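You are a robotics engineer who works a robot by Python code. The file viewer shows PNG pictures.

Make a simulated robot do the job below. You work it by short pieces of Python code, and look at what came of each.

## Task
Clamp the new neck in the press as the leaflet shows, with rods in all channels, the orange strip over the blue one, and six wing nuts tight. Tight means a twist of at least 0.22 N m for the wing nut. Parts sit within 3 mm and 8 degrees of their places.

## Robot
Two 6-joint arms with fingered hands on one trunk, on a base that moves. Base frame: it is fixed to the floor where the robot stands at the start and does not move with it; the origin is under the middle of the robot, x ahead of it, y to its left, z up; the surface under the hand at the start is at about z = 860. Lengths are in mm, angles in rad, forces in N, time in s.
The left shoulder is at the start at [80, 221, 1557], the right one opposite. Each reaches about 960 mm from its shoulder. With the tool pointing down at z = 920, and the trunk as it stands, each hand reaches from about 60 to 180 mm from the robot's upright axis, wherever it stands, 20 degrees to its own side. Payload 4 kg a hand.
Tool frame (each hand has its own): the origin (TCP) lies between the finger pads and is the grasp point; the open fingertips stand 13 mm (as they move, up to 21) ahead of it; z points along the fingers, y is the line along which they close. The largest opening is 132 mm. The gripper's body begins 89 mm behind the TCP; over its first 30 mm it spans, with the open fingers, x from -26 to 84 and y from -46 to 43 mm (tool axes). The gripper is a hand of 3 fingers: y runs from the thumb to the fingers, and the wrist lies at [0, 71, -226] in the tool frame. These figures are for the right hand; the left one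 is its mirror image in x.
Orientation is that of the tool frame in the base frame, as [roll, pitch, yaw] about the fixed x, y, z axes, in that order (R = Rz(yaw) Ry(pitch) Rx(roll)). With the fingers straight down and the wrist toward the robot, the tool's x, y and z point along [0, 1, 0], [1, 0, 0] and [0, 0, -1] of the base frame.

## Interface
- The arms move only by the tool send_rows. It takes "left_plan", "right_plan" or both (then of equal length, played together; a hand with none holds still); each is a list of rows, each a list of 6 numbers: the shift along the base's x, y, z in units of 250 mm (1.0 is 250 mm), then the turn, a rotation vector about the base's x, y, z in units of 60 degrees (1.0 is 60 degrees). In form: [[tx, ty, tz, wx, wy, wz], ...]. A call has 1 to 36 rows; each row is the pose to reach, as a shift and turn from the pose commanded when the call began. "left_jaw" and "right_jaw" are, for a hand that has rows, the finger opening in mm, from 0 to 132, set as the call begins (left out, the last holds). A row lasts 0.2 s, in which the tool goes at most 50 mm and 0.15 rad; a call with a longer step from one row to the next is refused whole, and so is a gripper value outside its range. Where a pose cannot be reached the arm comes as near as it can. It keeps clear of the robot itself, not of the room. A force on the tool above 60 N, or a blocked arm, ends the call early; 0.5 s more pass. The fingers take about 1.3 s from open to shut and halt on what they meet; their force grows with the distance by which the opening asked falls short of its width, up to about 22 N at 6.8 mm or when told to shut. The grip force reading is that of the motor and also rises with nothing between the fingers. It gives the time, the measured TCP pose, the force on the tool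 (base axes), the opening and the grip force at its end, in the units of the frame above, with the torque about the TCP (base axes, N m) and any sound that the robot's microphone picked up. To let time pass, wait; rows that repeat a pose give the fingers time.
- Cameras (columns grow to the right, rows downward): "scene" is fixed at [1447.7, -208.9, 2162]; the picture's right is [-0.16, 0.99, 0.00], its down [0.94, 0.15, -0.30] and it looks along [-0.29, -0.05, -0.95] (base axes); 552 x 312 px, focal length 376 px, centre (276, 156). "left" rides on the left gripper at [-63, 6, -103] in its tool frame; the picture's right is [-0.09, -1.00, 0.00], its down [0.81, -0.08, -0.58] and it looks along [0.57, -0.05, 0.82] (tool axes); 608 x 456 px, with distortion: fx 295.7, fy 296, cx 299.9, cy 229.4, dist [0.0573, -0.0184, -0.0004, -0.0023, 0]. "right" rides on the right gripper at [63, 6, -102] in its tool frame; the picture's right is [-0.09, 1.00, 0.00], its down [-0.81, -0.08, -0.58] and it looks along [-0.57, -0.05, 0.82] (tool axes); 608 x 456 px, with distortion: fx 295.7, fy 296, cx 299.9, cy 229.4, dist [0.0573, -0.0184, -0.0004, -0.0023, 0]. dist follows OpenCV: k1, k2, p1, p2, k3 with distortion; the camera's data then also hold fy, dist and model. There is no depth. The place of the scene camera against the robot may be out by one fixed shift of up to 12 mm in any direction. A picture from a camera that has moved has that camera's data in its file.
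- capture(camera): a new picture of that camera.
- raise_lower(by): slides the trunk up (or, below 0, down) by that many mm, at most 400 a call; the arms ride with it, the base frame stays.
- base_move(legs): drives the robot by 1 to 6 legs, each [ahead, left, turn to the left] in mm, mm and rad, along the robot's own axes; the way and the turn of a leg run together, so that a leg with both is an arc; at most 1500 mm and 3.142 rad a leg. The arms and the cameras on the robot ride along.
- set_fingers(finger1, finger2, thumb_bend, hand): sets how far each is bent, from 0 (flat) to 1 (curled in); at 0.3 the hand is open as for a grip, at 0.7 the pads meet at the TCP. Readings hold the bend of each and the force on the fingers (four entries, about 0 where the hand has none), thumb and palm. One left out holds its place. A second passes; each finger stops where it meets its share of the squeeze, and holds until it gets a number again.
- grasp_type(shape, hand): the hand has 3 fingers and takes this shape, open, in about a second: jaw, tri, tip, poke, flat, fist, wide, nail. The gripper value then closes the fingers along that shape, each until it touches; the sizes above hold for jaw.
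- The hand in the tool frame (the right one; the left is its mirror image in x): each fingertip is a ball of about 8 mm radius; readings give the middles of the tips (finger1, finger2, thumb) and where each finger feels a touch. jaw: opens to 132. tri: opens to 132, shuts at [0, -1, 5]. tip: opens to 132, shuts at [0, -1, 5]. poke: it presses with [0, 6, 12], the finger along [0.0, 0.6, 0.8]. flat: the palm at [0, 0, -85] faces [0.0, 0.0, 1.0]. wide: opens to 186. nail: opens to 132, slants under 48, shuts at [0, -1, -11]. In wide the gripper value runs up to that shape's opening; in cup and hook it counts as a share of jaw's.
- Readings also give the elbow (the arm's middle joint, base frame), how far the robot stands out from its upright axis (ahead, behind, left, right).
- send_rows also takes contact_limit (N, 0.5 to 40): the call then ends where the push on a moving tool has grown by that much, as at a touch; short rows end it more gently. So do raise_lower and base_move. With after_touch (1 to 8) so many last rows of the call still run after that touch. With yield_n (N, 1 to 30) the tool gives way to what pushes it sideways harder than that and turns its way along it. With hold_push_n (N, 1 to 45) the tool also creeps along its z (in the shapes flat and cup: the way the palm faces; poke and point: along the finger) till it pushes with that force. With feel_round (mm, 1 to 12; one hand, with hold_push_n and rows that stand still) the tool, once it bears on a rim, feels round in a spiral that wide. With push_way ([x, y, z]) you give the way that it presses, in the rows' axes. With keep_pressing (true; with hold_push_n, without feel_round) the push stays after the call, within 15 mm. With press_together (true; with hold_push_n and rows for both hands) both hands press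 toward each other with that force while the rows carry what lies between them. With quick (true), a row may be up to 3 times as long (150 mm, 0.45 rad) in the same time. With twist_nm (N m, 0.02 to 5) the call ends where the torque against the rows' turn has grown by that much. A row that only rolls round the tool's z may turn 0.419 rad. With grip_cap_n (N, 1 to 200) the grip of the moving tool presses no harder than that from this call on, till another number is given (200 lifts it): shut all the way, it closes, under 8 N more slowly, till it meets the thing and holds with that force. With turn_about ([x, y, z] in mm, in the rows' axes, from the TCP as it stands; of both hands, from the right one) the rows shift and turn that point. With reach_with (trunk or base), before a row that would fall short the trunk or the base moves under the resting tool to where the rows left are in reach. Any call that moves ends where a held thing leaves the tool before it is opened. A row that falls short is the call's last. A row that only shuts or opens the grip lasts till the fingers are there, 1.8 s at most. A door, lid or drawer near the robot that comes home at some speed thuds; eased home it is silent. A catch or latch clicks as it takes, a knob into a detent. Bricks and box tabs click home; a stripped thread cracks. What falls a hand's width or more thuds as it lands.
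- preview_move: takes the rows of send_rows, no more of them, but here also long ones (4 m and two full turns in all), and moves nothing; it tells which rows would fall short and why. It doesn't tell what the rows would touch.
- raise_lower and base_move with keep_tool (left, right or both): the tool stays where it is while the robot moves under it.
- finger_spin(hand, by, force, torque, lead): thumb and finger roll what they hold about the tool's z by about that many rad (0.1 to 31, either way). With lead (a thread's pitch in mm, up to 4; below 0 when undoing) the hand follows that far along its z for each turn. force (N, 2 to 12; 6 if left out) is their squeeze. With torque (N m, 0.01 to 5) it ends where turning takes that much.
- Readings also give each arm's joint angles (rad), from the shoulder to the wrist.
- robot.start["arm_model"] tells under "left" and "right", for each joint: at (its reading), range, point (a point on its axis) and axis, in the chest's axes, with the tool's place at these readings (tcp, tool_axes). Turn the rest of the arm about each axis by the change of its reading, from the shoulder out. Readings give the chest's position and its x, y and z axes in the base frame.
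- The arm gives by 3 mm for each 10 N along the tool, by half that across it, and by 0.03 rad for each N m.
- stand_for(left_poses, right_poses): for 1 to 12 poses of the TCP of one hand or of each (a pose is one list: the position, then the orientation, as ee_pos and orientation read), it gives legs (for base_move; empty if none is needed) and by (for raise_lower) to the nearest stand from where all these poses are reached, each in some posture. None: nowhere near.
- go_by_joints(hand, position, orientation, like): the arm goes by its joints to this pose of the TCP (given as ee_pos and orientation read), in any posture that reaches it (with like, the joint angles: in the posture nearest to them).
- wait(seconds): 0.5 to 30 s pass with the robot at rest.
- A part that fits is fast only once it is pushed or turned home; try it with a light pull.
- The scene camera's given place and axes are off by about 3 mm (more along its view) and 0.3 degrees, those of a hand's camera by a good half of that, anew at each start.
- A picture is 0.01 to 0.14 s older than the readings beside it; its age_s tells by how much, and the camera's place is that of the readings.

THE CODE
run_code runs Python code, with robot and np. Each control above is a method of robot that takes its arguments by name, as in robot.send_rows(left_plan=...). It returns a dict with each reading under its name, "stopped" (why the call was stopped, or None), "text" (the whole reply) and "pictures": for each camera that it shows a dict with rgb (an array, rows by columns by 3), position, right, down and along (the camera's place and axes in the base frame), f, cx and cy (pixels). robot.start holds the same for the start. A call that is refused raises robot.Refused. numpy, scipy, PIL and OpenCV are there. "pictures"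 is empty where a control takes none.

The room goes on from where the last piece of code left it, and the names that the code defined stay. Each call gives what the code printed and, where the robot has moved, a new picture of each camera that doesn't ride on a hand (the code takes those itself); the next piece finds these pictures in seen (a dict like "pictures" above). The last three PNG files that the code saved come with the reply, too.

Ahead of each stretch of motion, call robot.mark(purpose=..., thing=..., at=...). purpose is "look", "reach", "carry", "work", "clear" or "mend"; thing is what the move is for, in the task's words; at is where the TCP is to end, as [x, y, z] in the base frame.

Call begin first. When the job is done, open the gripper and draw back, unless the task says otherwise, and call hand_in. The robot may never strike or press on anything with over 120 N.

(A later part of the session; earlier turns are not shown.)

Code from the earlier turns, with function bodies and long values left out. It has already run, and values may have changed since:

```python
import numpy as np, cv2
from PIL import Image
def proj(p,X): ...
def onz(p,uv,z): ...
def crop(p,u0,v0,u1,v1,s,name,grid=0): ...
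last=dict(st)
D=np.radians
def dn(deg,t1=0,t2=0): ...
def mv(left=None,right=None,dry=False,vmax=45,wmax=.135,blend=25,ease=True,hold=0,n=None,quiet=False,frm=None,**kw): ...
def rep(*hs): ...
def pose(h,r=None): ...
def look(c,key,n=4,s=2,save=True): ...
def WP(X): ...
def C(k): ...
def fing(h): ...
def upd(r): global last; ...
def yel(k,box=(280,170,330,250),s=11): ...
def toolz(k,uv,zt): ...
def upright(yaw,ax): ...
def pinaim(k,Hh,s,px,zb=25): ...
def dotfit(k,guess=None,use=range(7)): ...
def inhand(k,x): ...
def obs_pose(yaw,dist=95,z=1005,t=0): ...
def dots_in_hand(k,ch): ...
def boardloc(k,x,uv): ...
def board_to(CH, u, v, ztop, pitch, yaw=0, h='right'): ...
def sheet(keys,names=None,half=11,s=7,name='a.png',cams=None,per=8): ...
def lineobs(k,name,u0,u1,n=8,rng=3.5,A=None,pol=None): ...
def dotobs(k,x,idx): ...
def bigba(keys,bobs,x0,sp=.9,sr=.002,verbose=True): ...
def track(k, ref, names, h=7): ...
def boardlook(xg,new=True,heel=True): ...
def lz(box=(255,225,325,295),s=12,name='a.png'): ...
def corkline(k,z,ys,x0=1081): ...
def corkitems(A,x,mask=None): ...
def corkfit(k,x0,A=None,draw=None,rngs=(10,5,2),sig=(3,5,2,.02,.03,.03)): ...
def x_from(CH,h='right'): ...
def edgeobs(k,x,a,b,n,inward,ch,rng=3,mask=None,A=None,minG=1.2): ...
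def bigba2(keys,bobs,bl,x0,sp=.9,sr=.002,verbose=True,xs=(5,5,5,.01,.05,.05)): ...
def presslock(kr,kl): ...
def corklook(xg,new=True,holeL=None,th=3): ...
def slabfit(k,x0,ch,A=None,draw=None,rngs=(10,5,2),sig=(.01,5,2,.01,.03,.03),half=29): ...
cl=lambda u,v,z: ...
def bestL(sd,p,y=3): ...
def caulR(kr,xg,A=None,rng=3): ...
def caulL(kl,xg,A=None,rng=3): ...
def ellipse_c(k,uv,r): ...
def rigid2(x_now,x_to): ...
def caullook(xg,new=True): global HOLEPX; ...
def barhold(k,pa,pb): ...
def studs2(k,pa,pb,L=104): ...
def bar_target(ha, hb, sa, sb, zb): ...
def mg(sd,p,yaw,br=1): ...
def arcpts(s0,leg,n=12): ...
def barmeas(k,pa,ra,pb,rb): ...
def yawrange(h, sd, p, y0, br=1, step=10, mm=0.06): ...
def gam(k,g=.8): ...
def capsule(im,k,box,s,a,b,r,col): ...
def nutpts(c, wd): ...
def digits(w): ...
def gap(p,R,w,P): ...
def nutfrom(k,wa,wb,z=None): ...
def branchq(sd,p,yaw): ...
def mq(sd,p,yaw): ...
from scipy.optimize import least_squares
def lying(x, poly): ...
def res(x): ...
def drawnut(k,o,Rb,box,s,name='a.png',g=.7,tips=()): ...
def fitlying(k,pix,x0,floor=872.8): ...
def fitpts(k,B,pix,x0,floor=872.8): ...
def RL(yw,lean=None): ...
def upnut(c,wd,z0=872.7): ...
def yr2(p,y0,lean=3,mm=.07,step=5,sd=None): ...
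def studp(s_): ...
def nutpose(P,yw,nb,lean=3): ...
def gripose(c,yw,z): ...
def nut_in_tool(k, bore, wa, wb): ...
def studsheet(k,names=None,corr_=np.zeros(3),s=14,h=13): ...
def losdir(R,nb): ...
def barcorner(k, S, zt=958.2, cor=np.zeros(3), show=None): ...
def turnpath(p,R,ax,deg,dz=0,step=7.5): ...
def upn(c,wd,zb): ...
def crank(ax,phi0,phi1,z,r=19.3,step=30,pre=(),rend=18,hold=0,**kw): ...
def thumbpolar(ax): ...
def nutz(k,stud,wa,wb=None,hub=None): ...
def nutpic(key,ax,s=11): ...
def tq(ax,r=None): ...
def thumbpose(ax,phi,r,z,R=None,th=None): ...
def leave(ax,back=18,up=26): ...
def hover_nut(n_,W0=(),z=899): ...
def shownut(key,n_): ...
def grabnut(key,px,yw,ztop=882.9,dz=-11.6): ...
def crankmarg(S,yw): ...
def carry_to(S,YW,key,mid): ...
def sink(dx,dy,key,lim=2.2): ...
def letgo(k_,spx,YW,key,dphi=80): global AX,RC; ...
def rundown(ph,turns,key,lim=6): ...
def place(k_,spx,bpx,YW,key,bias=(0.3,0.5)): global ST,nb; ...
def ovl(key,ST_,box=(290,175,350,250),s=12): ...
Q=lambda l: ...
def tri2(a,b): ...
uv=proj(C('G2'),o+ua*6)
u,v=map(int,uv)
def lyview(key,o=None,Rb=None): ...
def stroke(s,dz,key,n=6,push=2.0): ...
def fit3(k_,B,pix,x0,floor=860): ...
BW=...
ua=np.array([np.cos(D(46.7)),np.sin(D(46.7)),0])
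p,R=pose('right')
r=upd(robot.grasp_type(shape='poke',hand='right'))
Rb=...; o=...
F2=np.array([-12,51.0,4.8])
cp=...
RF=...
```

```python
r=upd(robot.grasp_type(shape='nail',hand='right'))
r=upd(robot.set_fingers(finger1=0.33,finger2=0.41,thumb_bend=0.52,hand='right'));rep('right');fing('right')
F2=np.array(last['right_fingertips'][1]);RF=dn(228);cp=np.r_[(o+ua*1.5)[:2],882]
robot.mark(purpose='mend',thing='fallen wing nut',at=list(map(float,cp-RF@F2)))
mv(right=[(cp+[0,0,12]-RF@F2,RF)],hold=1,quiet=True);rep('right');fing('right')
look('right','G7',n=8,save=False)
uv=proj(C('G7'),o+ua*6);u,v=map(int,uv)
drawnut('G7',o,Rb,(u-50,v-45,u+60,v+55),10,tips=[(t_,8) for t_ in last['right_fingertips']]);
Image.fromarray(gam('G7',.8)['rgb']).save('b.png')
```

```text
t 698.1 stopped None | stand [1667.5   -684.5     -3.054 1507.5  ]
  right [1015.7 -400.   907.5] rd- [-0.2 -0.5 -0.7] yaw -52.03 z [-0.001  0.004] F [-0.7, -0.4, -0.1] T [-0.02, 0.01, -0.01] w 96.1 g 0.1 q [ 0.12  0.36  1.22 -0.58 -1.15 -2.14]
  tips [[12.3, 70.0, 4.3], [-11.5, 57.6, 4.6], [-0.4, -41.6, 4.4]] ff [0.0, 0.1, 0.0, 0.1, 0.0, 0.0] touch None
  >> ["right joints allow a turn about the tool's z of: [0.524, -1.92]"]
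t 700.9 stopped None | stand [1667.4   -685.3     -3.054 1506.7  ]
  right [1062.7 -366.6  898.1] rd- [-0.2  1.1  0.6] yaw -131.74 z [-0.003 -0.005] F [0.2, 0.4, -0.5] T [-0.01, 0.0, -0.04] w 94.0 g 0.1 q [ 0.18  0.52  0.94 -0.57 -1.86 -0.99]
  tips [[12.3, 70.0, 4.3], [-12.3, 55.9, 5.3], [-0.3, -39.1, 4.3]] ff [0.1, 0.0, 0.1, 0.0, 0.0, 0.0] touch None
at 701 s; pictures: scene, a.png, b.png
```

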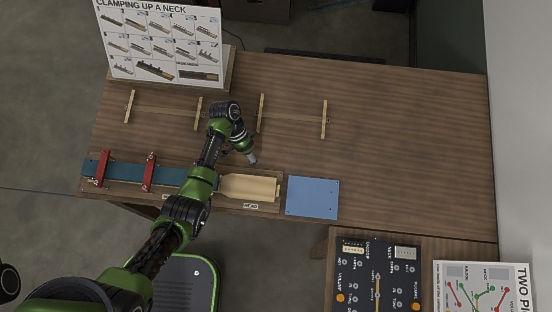

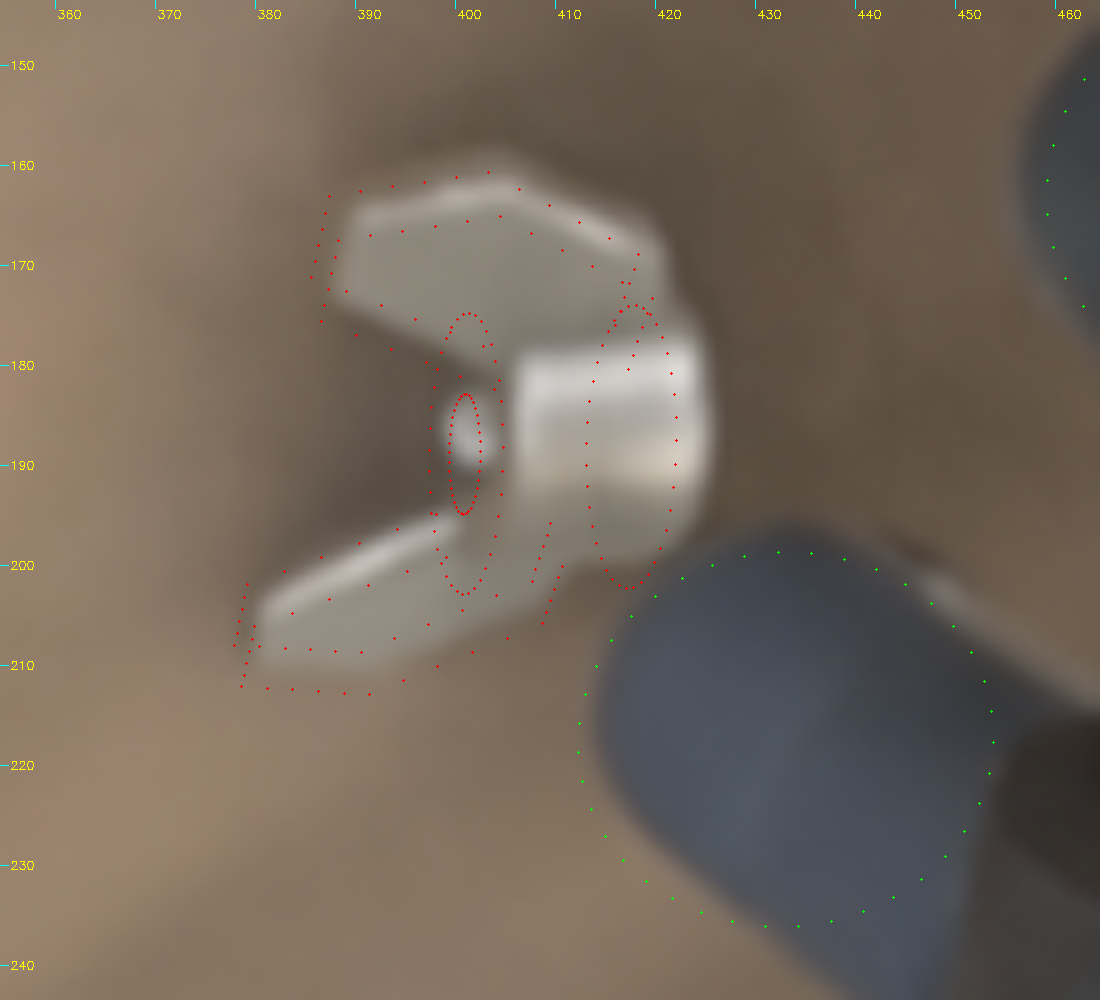

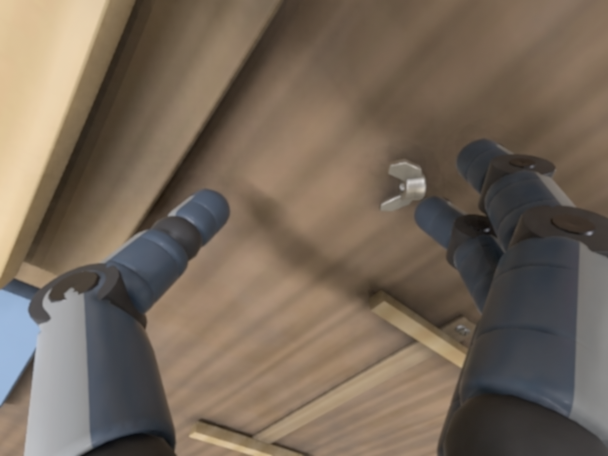

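```python
o,Rb=fit3('G7',BW,[(380,210.3),(392,211),(408.5,204.5),(380.7,204.3),(389.5,165.3),(405,162.7),(419.8,168.3),(388,173.3)],[1015,-402,867,D(45),D(-20),D(0)])
az=np.degrees(np.arctan2(Rb[1,2],Rb[0,2]));ua=np.array([np.cos(D(az)),np.sin(D(az)),0]);ul=np.array([-ua[1],ua[0],0])
rim=onz(C('G7'),(425.3,186),874.2);print('rim',rim,(rim-o)@ua,(rim-o)@ul)
F2=np.array([-11.2,56.4,5.0]);TH86=F2
cp=np.r_[(o+ua*((rim-o)@ua+2.5))[:2],882];PV=np.r_[(o+ua*((rim-o)@ua))[:2],860]
p,R=pose('right');t0=cp-R@F2
mv(right=[(t0+[0,0,4],R),(t0-[0,0,3.5],R)],vmax=1.8,blend=1,contact_limit=2.0,quiet=True);rep('right');fing('right')
def lyview(key,o=None,Rb=None):
    look('right',key,n=8,save=False);p,R=pose('right');t=p+R@F2;print('pad s,l,h',np.round([-(t-PV)@ua,(t-PV)@ul,t[2]-860],2))
    uv=proj(C(key),t);u,v=map(int,uv)
    if o is None:crop(gam(key,.75),u-75,v-55,u+35,v+35,11,'a.png',5)
    else:drawnut(key,o,Rb,(u-75,v-55,u+35,v+35),11,tips=[(F2,8)])
lyview('G8',o,Rb)
```

```text
[1016.56 -403.09  867.02] [ 47.8 -18.1   0.4] 1.33
rim [1018.33944478 -405.57477035  874.2       ] -0.6471009187495609 -2.9903938053037447
  >> ["right joints allow a turn about the tool's z of: [4.014, -1.92]", "stopped in row 10 (right hand): the force on the tool changed by as much as was asked; the commanded pose now lies on the row's line, as far along as the tool got"]
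t 703.5 stopped stopped in row 10 (right hand): the force on the tool changed by as much as was asked; the commanded pose now lies on the row's line, as far along as the tool got | stand [1667.3   -685.4     -3.054 1506.7  ]
  right [1062.8 -366.6  885.8] rd- [-0.   0.2 -0. ] yaw -131.77 z [-0.005 -0.006] F [0.5, -0.4, 0.1] T [-0.02, 0.04, 0.0] w 93.8 g 0.6 q [ 0.18  0.53  0.88 -0.56 -1.83 -0.97]
  tips [[12.3, 70.0, 4.3], [-11.4, 55.4, 5.4], [-0.3, -39.1, 4.3]] ff [0.0, 0.9, 0.0, 0.1, 0.0, 0.1] touch [None, [-12.4, 56.4, 12.4], None]
pad s,l,h [-2.22  0.98 21.24]
at 703 s; pictures: scene, a.png
```

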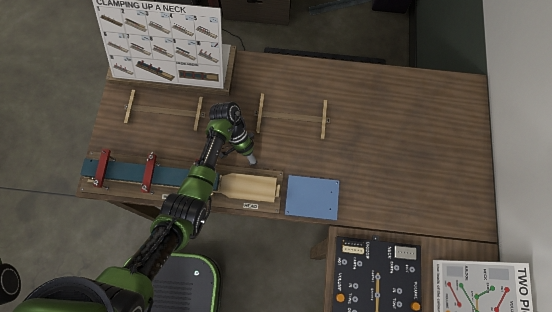

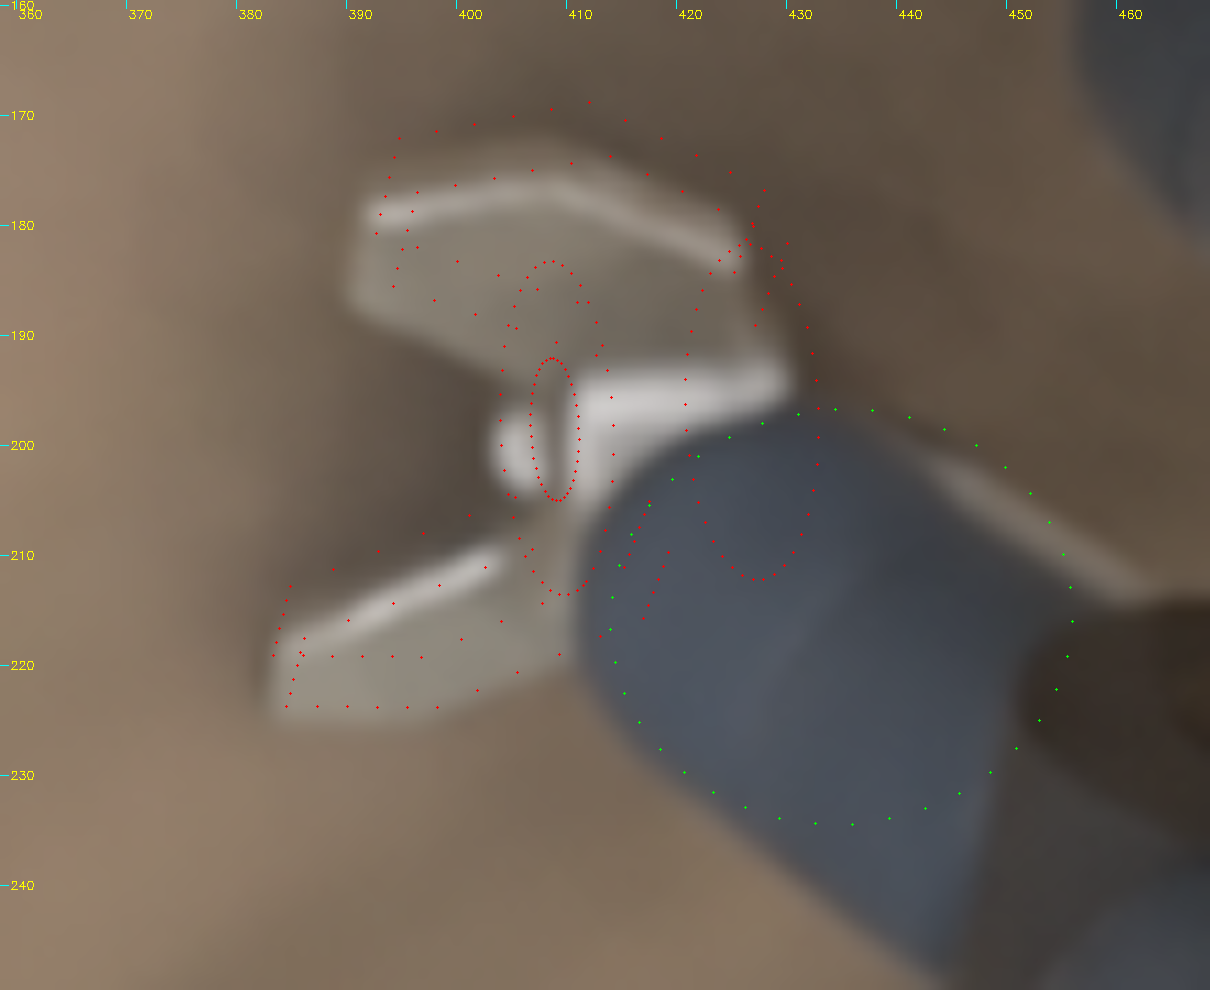

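```python
PV=PV+ua*1.2+ul*0.8
stroke(9,0,'G9',n=6,push=2.0)
```

```text
t 705.4 stopped None | stand [1667.4   -685.4     -3.054 1506.7  ]
  right [1056.7 -373.5  884.1] rd- [-0.1  0.4  0.2] yaw -131.79 z [-0.006 -0.006] F [-0.7, -0.5, 1.4] T [-0.05, 0.04, 0.01] w 93.8 g 0.5 q [ 0.17  0.56  0.84 -0.55 -1.81 -0.94]
  tips [[12.3, 70.0, 4.3], [-12.1, 54.4, 4.7], [-0.3, -39.1, 4.3]] ff [0.0, 0.7, 0.1, 0.1, 0.0, 0.0] touch [None, [-12.0, 52.0, 12.2], None]
pad s,l,h [ 8.19  0.17 19.61]
at 706 s; pictures: scene, a.png
```

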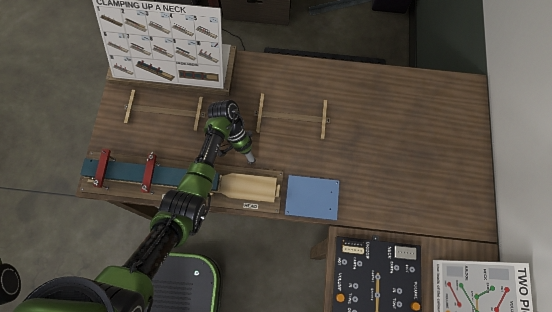

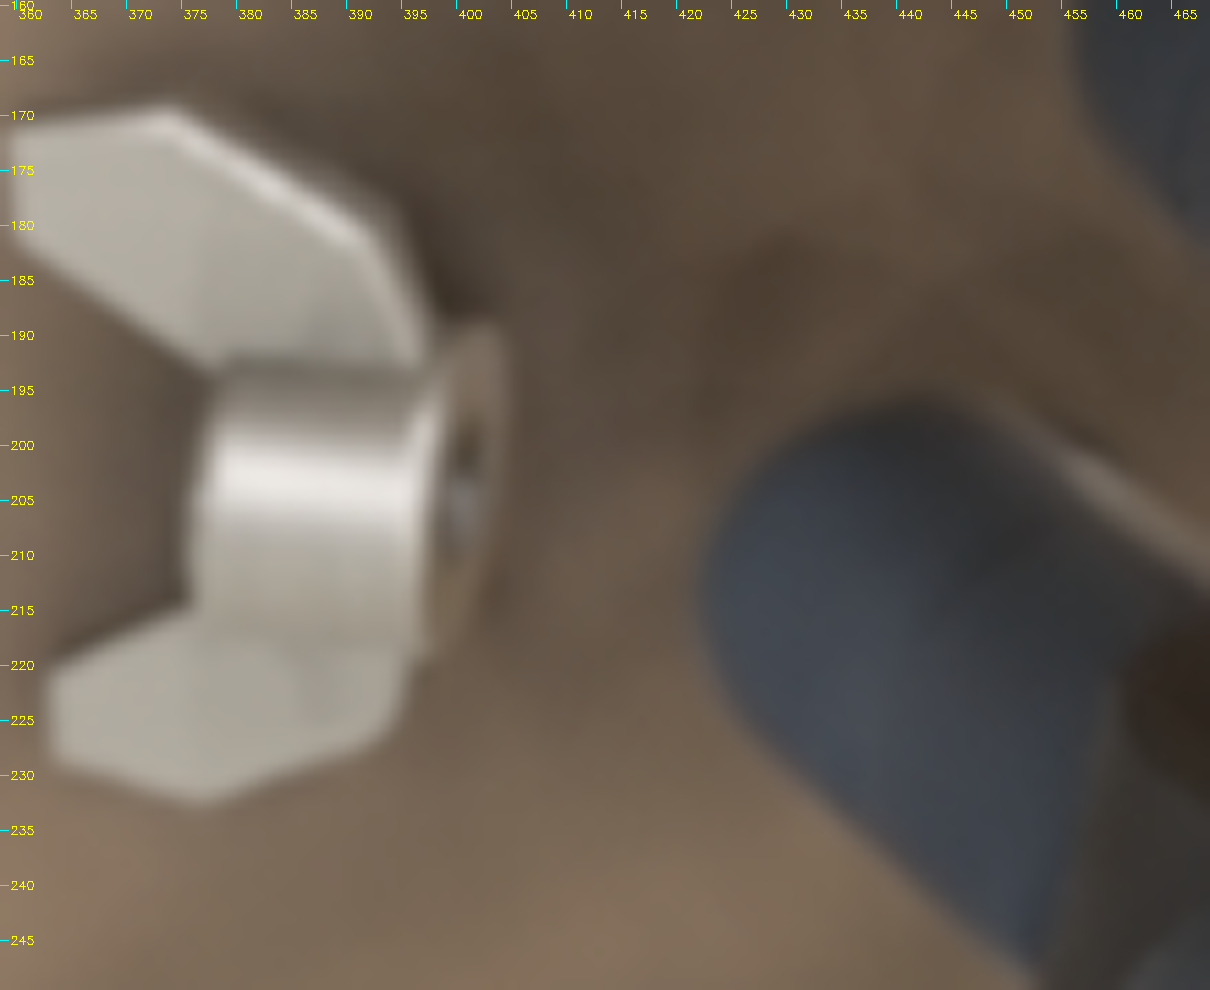

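```python
r=robot.capture(camera='right');print([l for l in r['text'].split('\n') if l.startswith(('right_f','right_b','right_t','right_w','right_ee'))])
look('right','G10',n=8,save=False)
o,Rb=fit3('G10',BW,[(363.3,228.8),(377,232.3),(393.3,226.5),(363,221),(359.5,172),(374,171),(391.5,182),(359.7,181)],[1017,-402,870,D(45),D(0),D(-30)])
drawnut('G10',o,Rb,(350,155,465,250),10,tips=[(F2,8)]);
```

```text
[]
[1017.48 -398.65  865.8 ] [ 55.2   3.7 -31.7] 0.67
at 706 s; pictures: a.png
```

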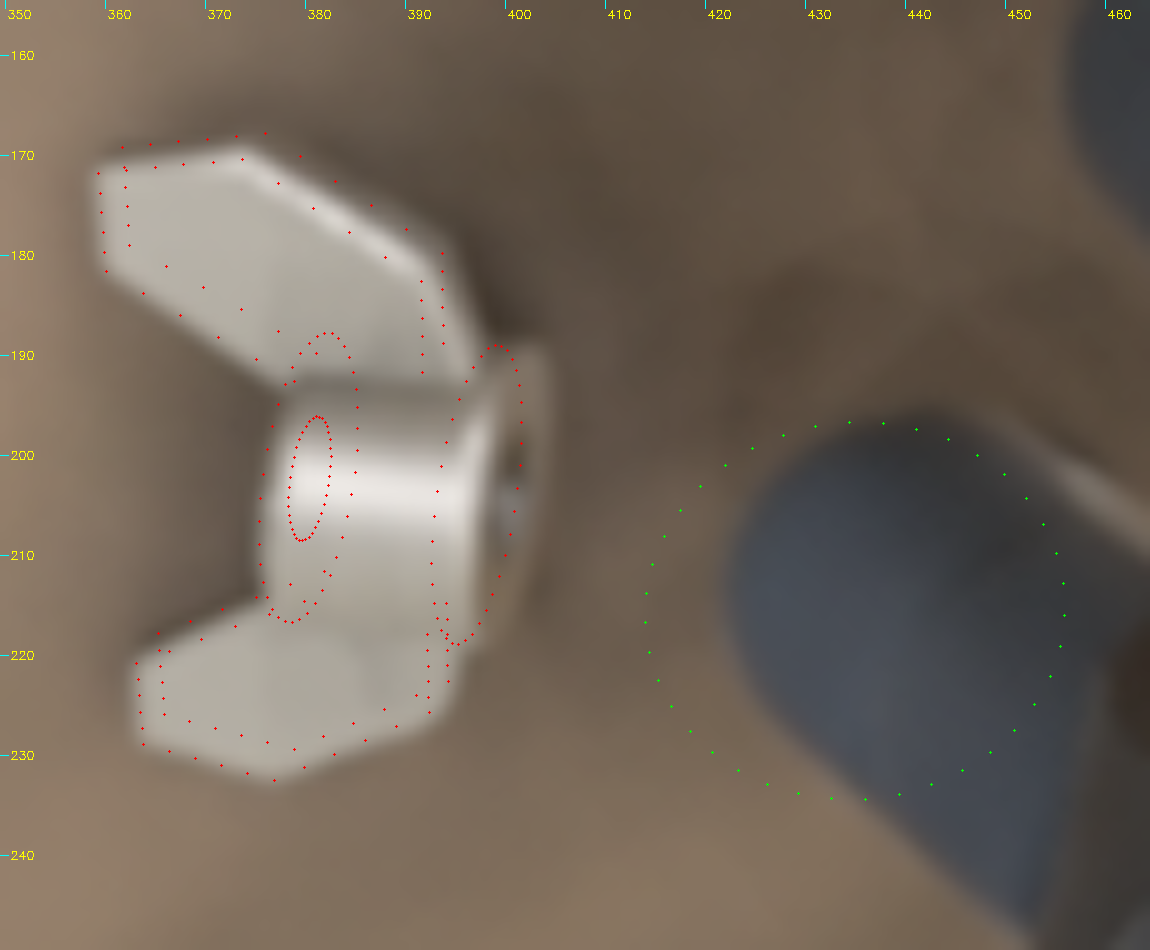

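```python
def fit3(k_,B,pix,x0,floor=860):
    A=C(k_);pix=np.array(pix,float);an=np.linspace(0,6.28,60)
    NP=np.array([[7*np.cos(a),7*np.sin(a),z] for a in an for z in(-.9,8.1)]+[(sx*a,sy*1.5,b) for sx in(1,-1) for sy in(1,-1) for a,b in[(16,17.1),(17,9.9),(11.1,17.1)]])
    def res(x):
        o,Rb=lying(x,None);return np.r_[(proj(A,o+np.array(B)@Rb.T)-pix).ravel(),((o+NP@Rb.T)[:,2].min()-floor)*1.5]
    s=least_squares(res,x0);print(s.x[:3].round(2),np.degrees(s.x[3:6]).round(1),np.abs(s.fun[:-1]).max().round(2));return lying(s.x,None)
o,Rb=fit3('G10',BW,[(363.3,228.8),(377,232.3),(393.3,226.5),(363,221),(359.5,172),(374,171),(391.5,182),(359.7,181)],[1017,-402,870,D(55),D(0),D(-30)])
az=np.degrees(np.arctan2(Rb[1,2],Rb[0,2]));ua=np.array([np.cos(D(az)),np.sin(D(az)),0]);ul=np.array([-ua[1],ua[0],0])
up=np.cross(Rb[:,2],np.cross([0,0,1],Rb[:,2]));up/=np.linalg.norm(up)
rim=o-0.9*Rb[:,2]+7*up;ct=rim+2.5*Rb[:,2];cp=ct+8*up;print('rim',rim,'contact',ct,'pad centre',cp)
PV=o+8.1*Rb[:,2]-7*up-9*ua;PV[2]=860
RF=dn(az+180);F2=np.array([-11.2,53.3,5.0]);p,R=pose('right')
t0=cp-RF@F2
robot.mark(purpose='mend',thing='fallen wing nut',at=list(map(float,t0)))
mv(right=[(p+[0,0,9],R),(t0+[0,0,7],RF)],right_jaw=90,vmax=9,blend=6,hold=2,quiet=True);rep('right');fing('right')
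lyview('G11',o,Rb)
```

```text
[1019.91 -399.47  870.08] [ 54.    0.  -31.9] 1.12
rim [1021.63006977 -397.10116182  876.50391702] contact [1022.87747244 -395.38283709  875.18431605] pad centre [1025.35818161 -391.96560541  881.97906473]
  >> ["right joints allow a turn about the tool's z of: [4.189, -1.745]"]
t 707.4 stopped None | stand [1667.5   -685.4     -3.054 1506.7  ]
  right [1066.4 -355.8  893. ] rd- [0.5 0.  0.5] yaw -126.24 z [0.006 0.002] F [0.1, -0.5, 0.5] T [0.01, -0.02, -0.01] w 91.0 g 0.1 q [ 0.19  0.5   0.95 -0.61 -1.81 -1.08]
  tips [[12.2, 52.5, 4.6], [-12.3, 52.3, 4.9], [-0.5, -53.8, 3.9]] ff [0.0, 0.1, 0.0, 0.0, 0.1, 0.0] touch None
pad s,l,h [-15.23  -0.56  27.64]
at 707 s; pictures: scene, a.png
```

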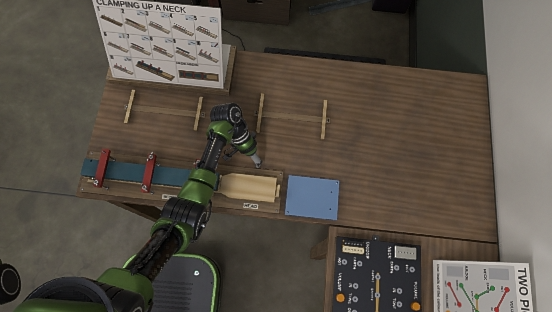

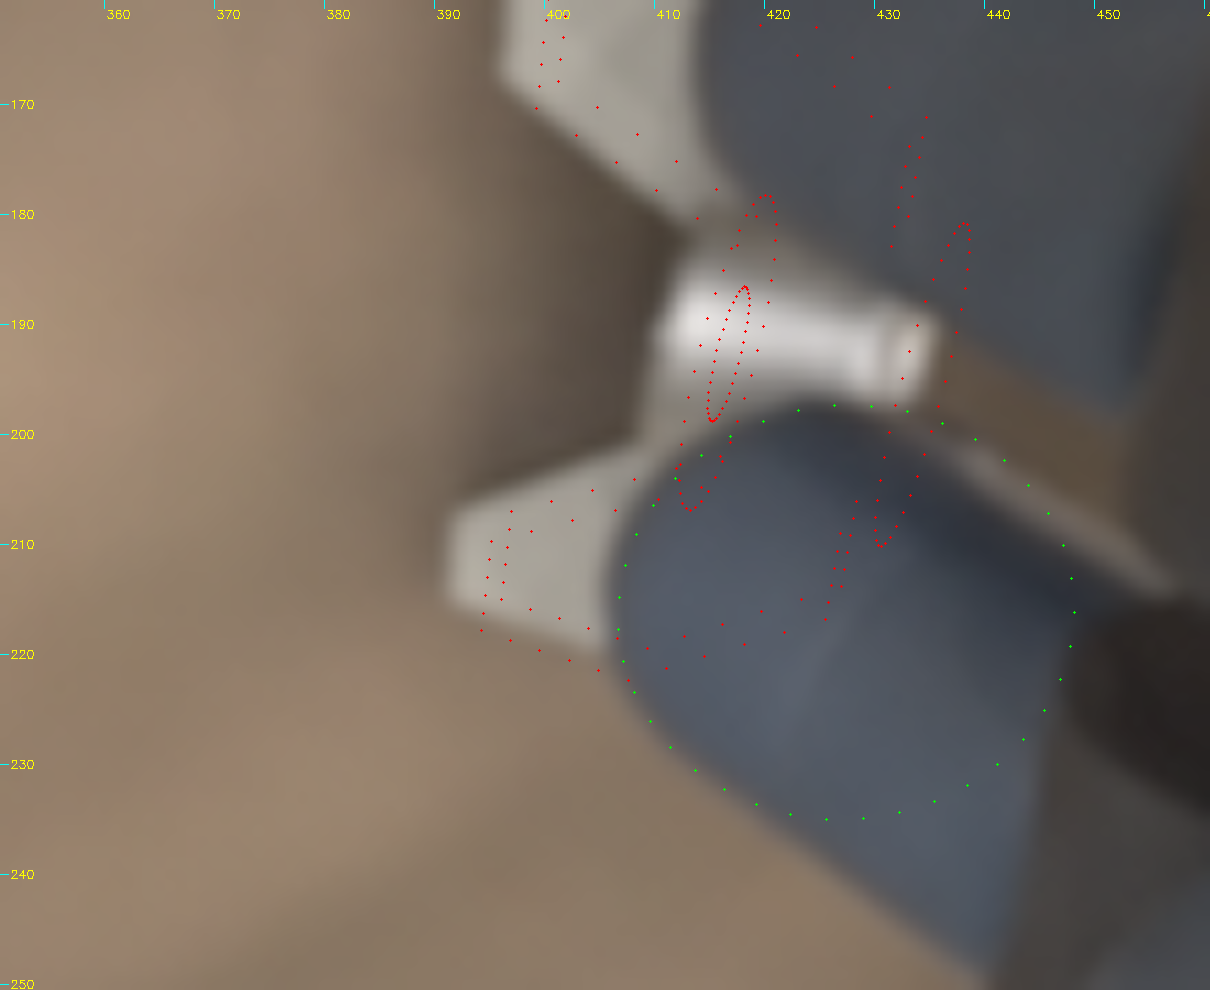

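```python
PV=PV+1.5*ua-0.9*ul;F2=np.array([-11.2,53.0,5.0])
p,R=pose('right');t0=PV-ua*(-9.6)+[0,0,24.4]-R@F2
mv(right=[(t0+[0,0,2.5],R),(t0-[0,0,2.5],R)],vmax=1.6,blend=1,contact_limit=2.0,quiet=True);rep('right');fing('right')
lyview('G12')
```

```text
>> ["right joints allow a turn about the tool's z of: [4.189, -1.745]", "stopped in row 8 (right hand): the force on the tool changed by as much as was asked; the commanded pose now lies on the row's line, as far along as the tool got"]
t 709.7 stopped stopped in row 8 (right hand): the force on the tool changed by as much as was asked; the commanded pose now lies on the row's line, as far along as the tool got | stand [1667.4   -685.3     -3.054 1506.7  ]
  right [1063.5 -359.6  889.4] rd- [ 0.3 -0.1  0.5] yaw -126.23 z [0.005 0.001] F [0.5, -0.3, -0.6] T [-0.01, 0.02, 0.04] w 91.1 g 0.1 q [ 0.19  0.51  0.92 -0.61 -1.8  -1.07]
  tips [[12.2, 52.5, 4.6], [-12.3, 53.1, 4.9], [-0.5, -53.8, 3.9]] ff [0.1, 0.6, 0.0, 0.0, 0.0, 0.1] touch [None, [-11.7, 55.8, 13.0], None]
pad s,l,h [-9.24  0.42 24.2 ]
at 710 s; pictures: scene, a.png
```

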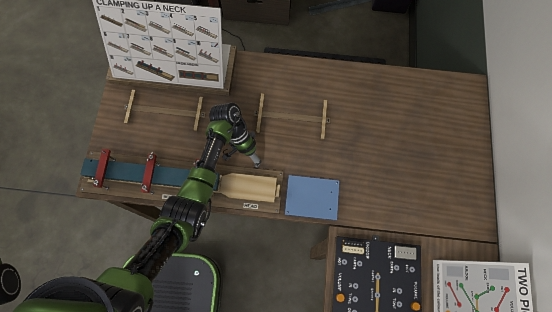

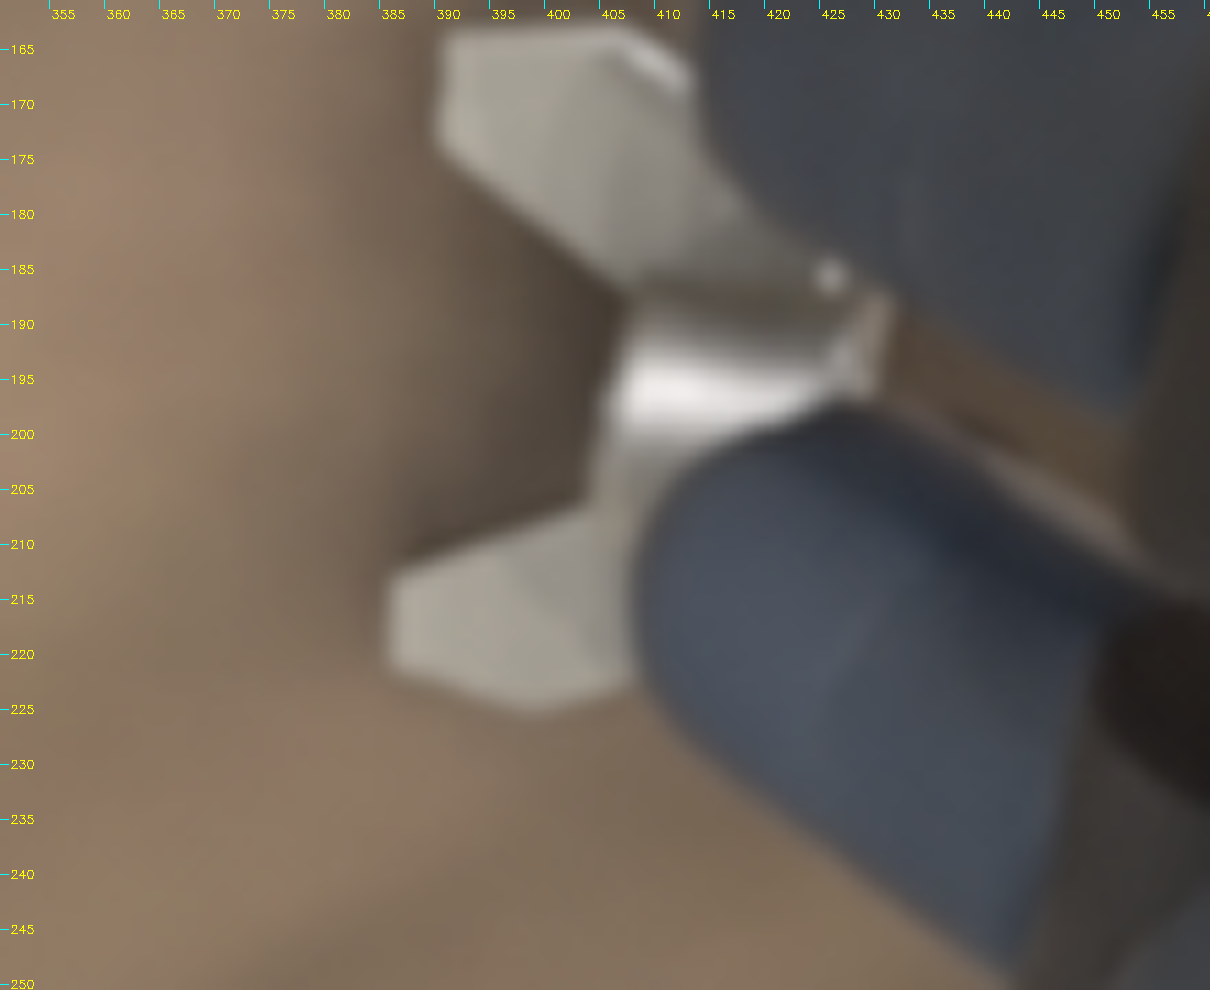

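```python
def stroke2(pts,key,push=2.5):
    rows=[list(np.r_[(-ua*s+[0,0,dz])/250,0,0,0]) for s,dz in pts]
    kw=dict(hold_push_n=push) if push else {}
    r=upd(robot.send_rows(right_plan=rows,**kw));rep('right');fing('right');lyview(key)
stroke2([(0,-.8),(0,-1.2),(1.2,-1.3),(2.6,-1.5),(4,-1.8),(5.5,-2.2),(7,-2.7),(8.5,-3.3)],'G13')
```

```text
t 711.7 stopped None | stand [1667.5   -685.5     -3.054 1506.7  ]
  right [1059.5 -366.1  885.9] rd- [0.6 0.6 0.7] yaw -126.23 z [0.006 0.002] F [-0.5, -0.1, 1.4] T [-0.04, 0.03, -0.03] w 91.1 g 0.1 q [ 0.18  0.53  0.88 -0.6  -1.78 -1.04]
  tips [[12.2, 52.5, 4.6], [-11.2, 53.0, 4.8], [-0.5, -53.8, 3.9]] ff [0.1, 1.2, 0.1, 0.0, 0.0, 0.1] touch [None, [-12.2, 52.2, 12.2], None]
pad s,l,h [-1.71 -0.12 20.64]
at 712 s; pictures: scene, a.png
```

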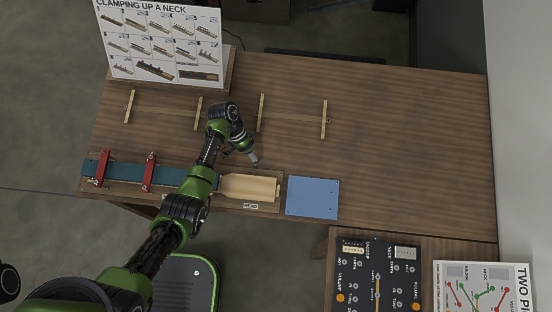

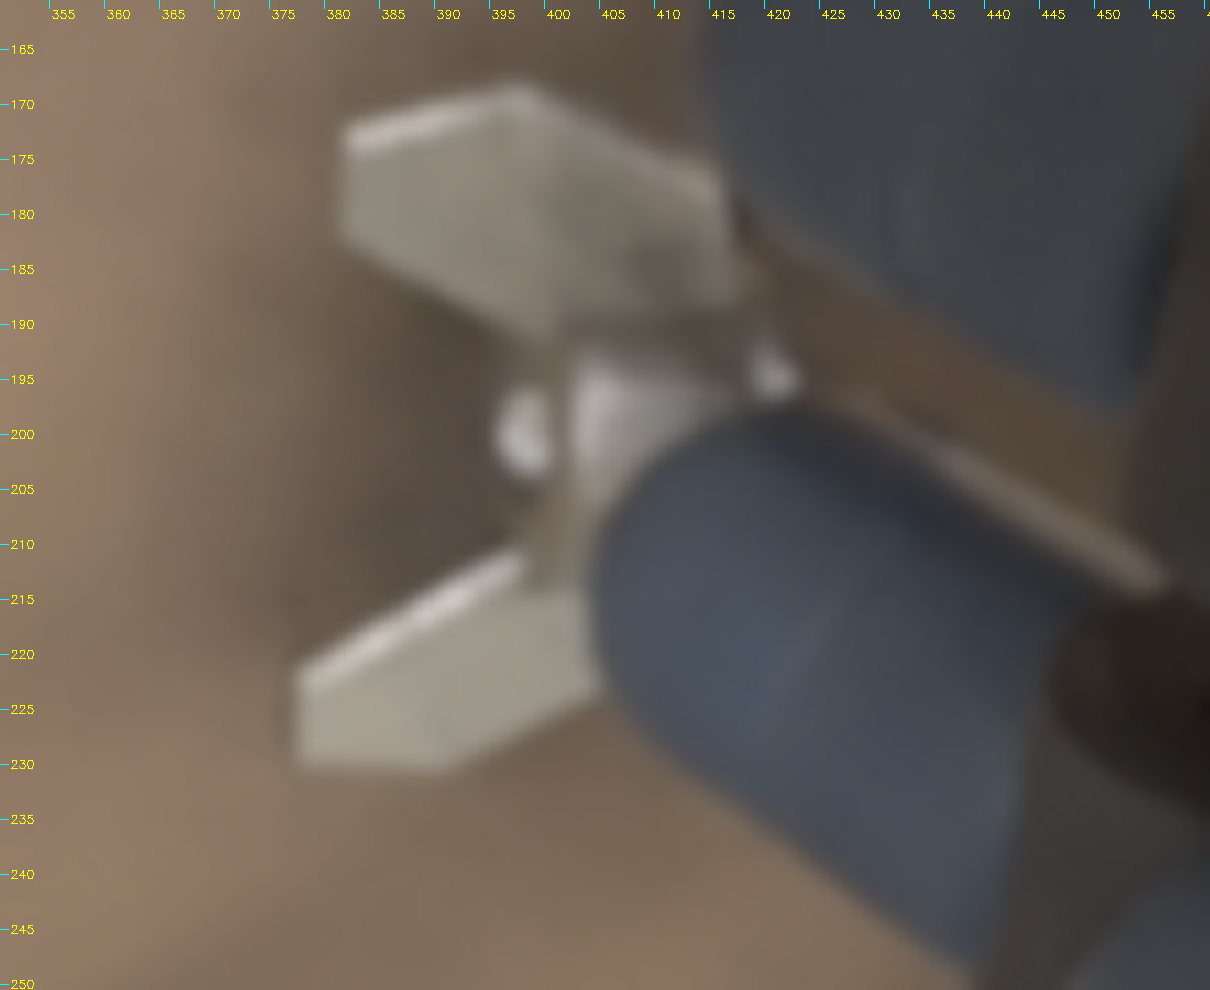

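```python
def bodyrep(o,Rb):
    p,R=pose('right');t=p+R@(np.array(last['right_fingertips'][1])*[0,1,1]+[-11.2,0.3,0]);print('pad in body',(Rb.T@(t-o)).round(1))
o,Rb=fit3('G13',BW[:2]+BW[3:],[(378,230),(391,230.5),(378,222.3),(382.3,173.3),(398,170),(415.3,177.7),(381.8,182)],[1017,-402,867,D(55),D(0),D(0)]);bodyrep(o,Rb)
stroke2([(0,-.6),(1.2,-.9),(2.5,-1.1),(3.9,-1.3),(5.3,-1.5),(6.7,-1.7),(8,-2.0)],'G14',push=2.5)
```

```text
[1020.31 -402.82  866.71] [54.9 -4.7  1.7] 1.06
pad in body [ 0.1 14.2 -0. ]
t 713.8 stopped None | stand [1667.5   -685.6     -3.054 1506.7  ]
  right [1054.8 -373.1  885. ] rd- [-0.5  0.7  0.5] yaw -126.21 z [0.005 0.   ] F [-0.6, -0.7, 2.2] T [-0.08, 0.09, -0.01] w 91.1 g 0.0 q [ 0.16  0.55  0.85 -0.59 -1.78 -1.02]
  tips [[12.2, 52.5, 4.6], [-12.1, 53.4, 4.9], [-0.5, -53.8, 3.9]] ff [0.1, 1.6, 0.0, 0.1, 0.1, 0.1] touch [None, [-12.1, 49.8, 10.1], None]
pad s,l,h [ 6.74 -0.43 19.78]
at 714 s; pictures: scene, a.png
```

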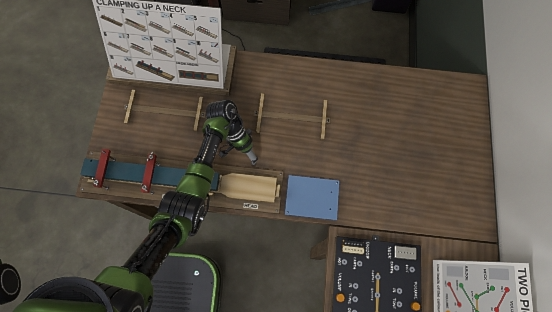

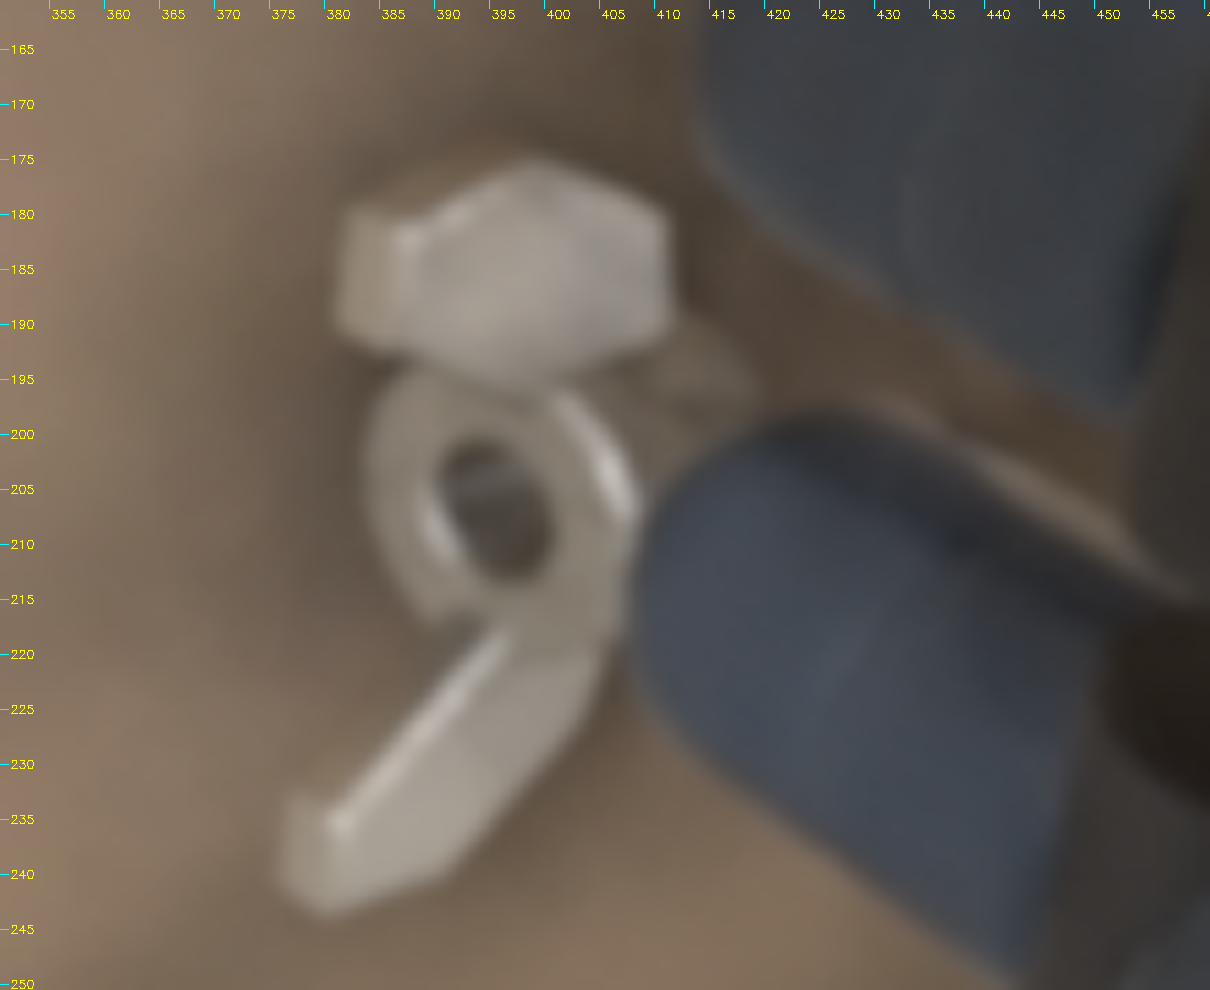

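```python
o,Rb=fit3('G14',[(0,0,8.1),(16,1.5,17.1),(17,1.5,9.9),(11.1,1.5,17.1),(-16,1.5,17.1),(-17,1.5,9.9),(-11.6,1.5,1.9),(-11.1,1.5,17.1)],[(395.5,207.3),(380.5,243.3),(391,239.7),(381,235.3),(387.7,182),(399,176),(411,180.3),(387,192)],[1017,-405,867,D(55),D(0),D(30)]);bodyrep(o,Rb)
up=np.cross(Rb[:,2],np.cross([0,0,1],Rb[:,2]));up/=np.linalg.norm(up);pv=o-0.9*Rb[:,2]-7*up;print('pivot',pv,PV,-(pv-PV)@ua)
```

```text
[1016.82 -406.15  866.06] [52.8 -0.7 34.1] 1.37
pad in body [-0.2 14.   4. ]
pivot [1018.73732607 -403.61496179  859.76273374] [1018.10180164 -403.49343086  860.        ] -0.27500072750058774
at 714 s; pictures: none, as the robot has not moved
```

```python
stroke2([(1.1,-.45),(2.2,-.95),(3.3,-1.5),(4.4,-2.1),(5.5,-2.7),(6.5,-3.3)],'G15',push=2.0)
```

```text
t 715.5 stopped None | stand [1667.4   -685.6     -3.054 1506.7  ]
  right [1050.4 -378.1  883.1] rd- [0.4 0.  0.3] yaw -126.24 z [0.006 0.001] F [-0.7, -1.2, 1.1] T [-0.03, 0.03, -0.01] w 91.3 g 0.1 q [ 0.15  0.57  0.81 -0.59 -1.77 -1.  ]
  tips [[12.2, 52.5, 4.6], [-12.0, 53.5, 5.1], [-0.5, -53.8, 3.9]] ff [0.0, 1.0, 0.0, 0.0, 0.0, 0.1] touch [None, [-12.1, 46.5, 9.6], None]
pad s,l,h [13.45  0.22 17.81]
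at 716 s; pictures: scene, a.png
```

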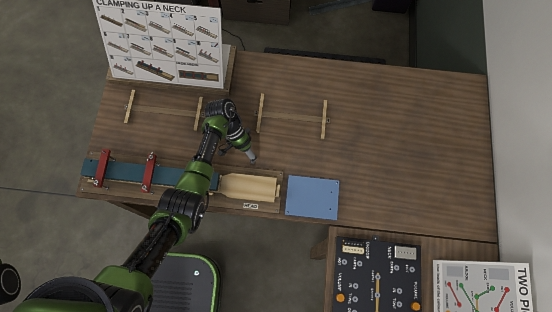

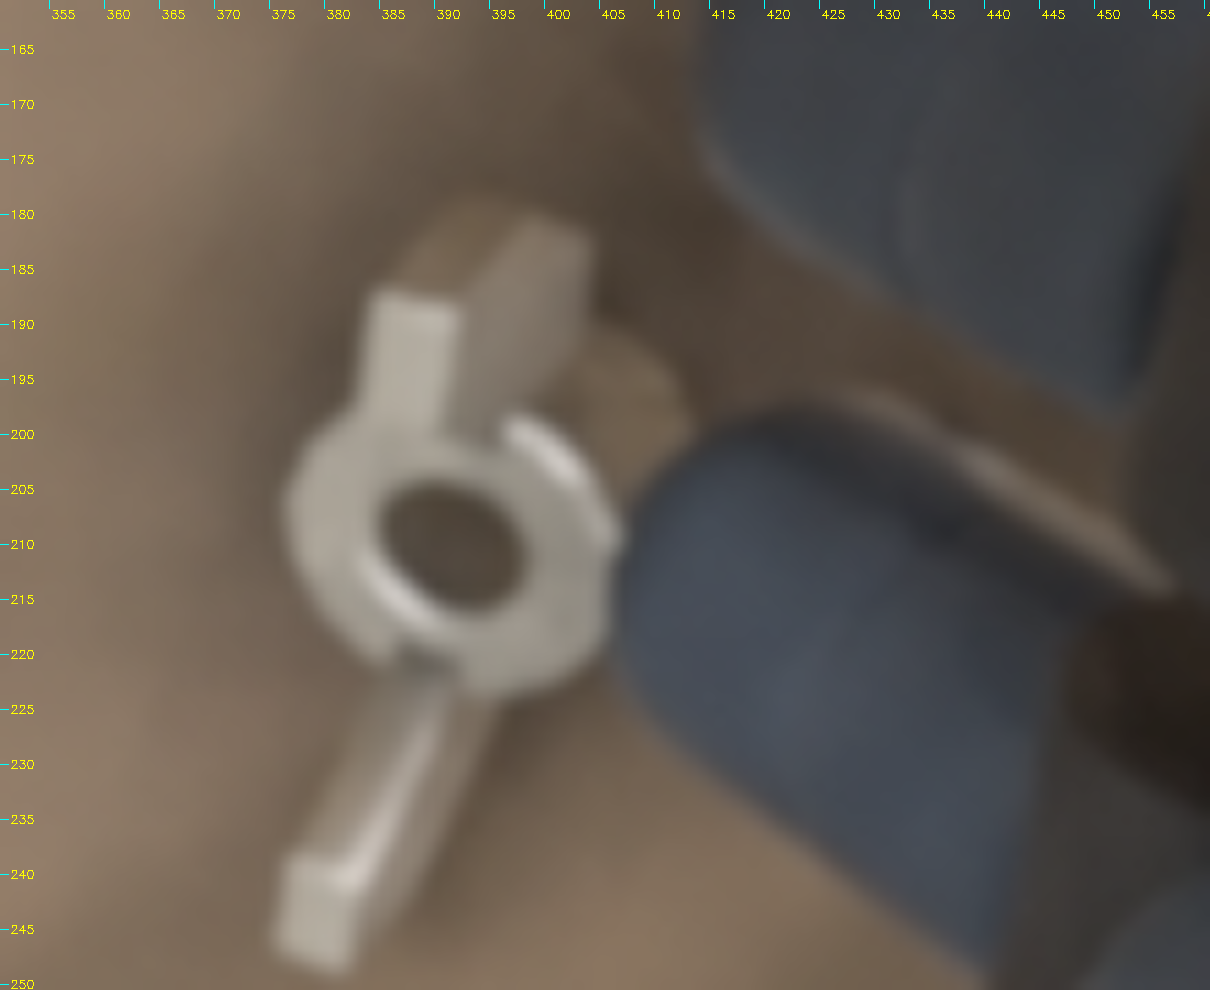

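```python
o,Rb=fit3('G15',[(0,0,8.1),(16,1.5,17.1),(16,-1.5,17.1),(11.1,1.5,17.1),(-16,1.5,17.1),(-16,-1.5,17.1),(-17,1.5,9.9),(-11.6,1.5,1.9)],[(391.7,210.3),(382,248.8),(375.7,246.5),(382.7,240.3),(392,188.7),(384.5,187),(399,180),(404.3,182.3)],[1015,-408,865,D(55),D(0),D(58)]);bodyrep(o,Rb)
pit=np.degrees(np.arcsin(Rb[2,2]))
if pit>52:
    stroke2([(1.2,-.8),(2.6,-1.6),(4.2,-2.2),(6,-2.4),(8,-2.2),(10,-1),(12,3),(13,9),(13,14)],'G16',push=None)
```

```text
[1015.21 -408.07  864.64] [57.  -6.9 53.6] 0.97
pad in body [-0.8 14.9  5.3]
t 717.8 stopped None | stand [1667.4   -685.5     -3.054 1506.7  ]
  right [1043.3 -389.1  895.4] rd- [0.3 1.5 0.1] yaw -126.22 z [0.006 0.003] F [0.1, 0.4, -0.1] T [0.02, 0.0, 0.01] w 91.0 g 0.1 q [ 0.13  0.58  0.82 -0.58 -1.8  -1.  ]
  tips [[12.2, 52.5, 4.6], [-12.0, 53.5, 5.1], [-0.5, -53.8, 3.9]] ff [0.0, 0.0, 0.0, 0.0, 0.0, 0.1] touch None
pad s,l,h [26.42 -0.53 30.05]
at 718 s; pictures: scene, a.png
```

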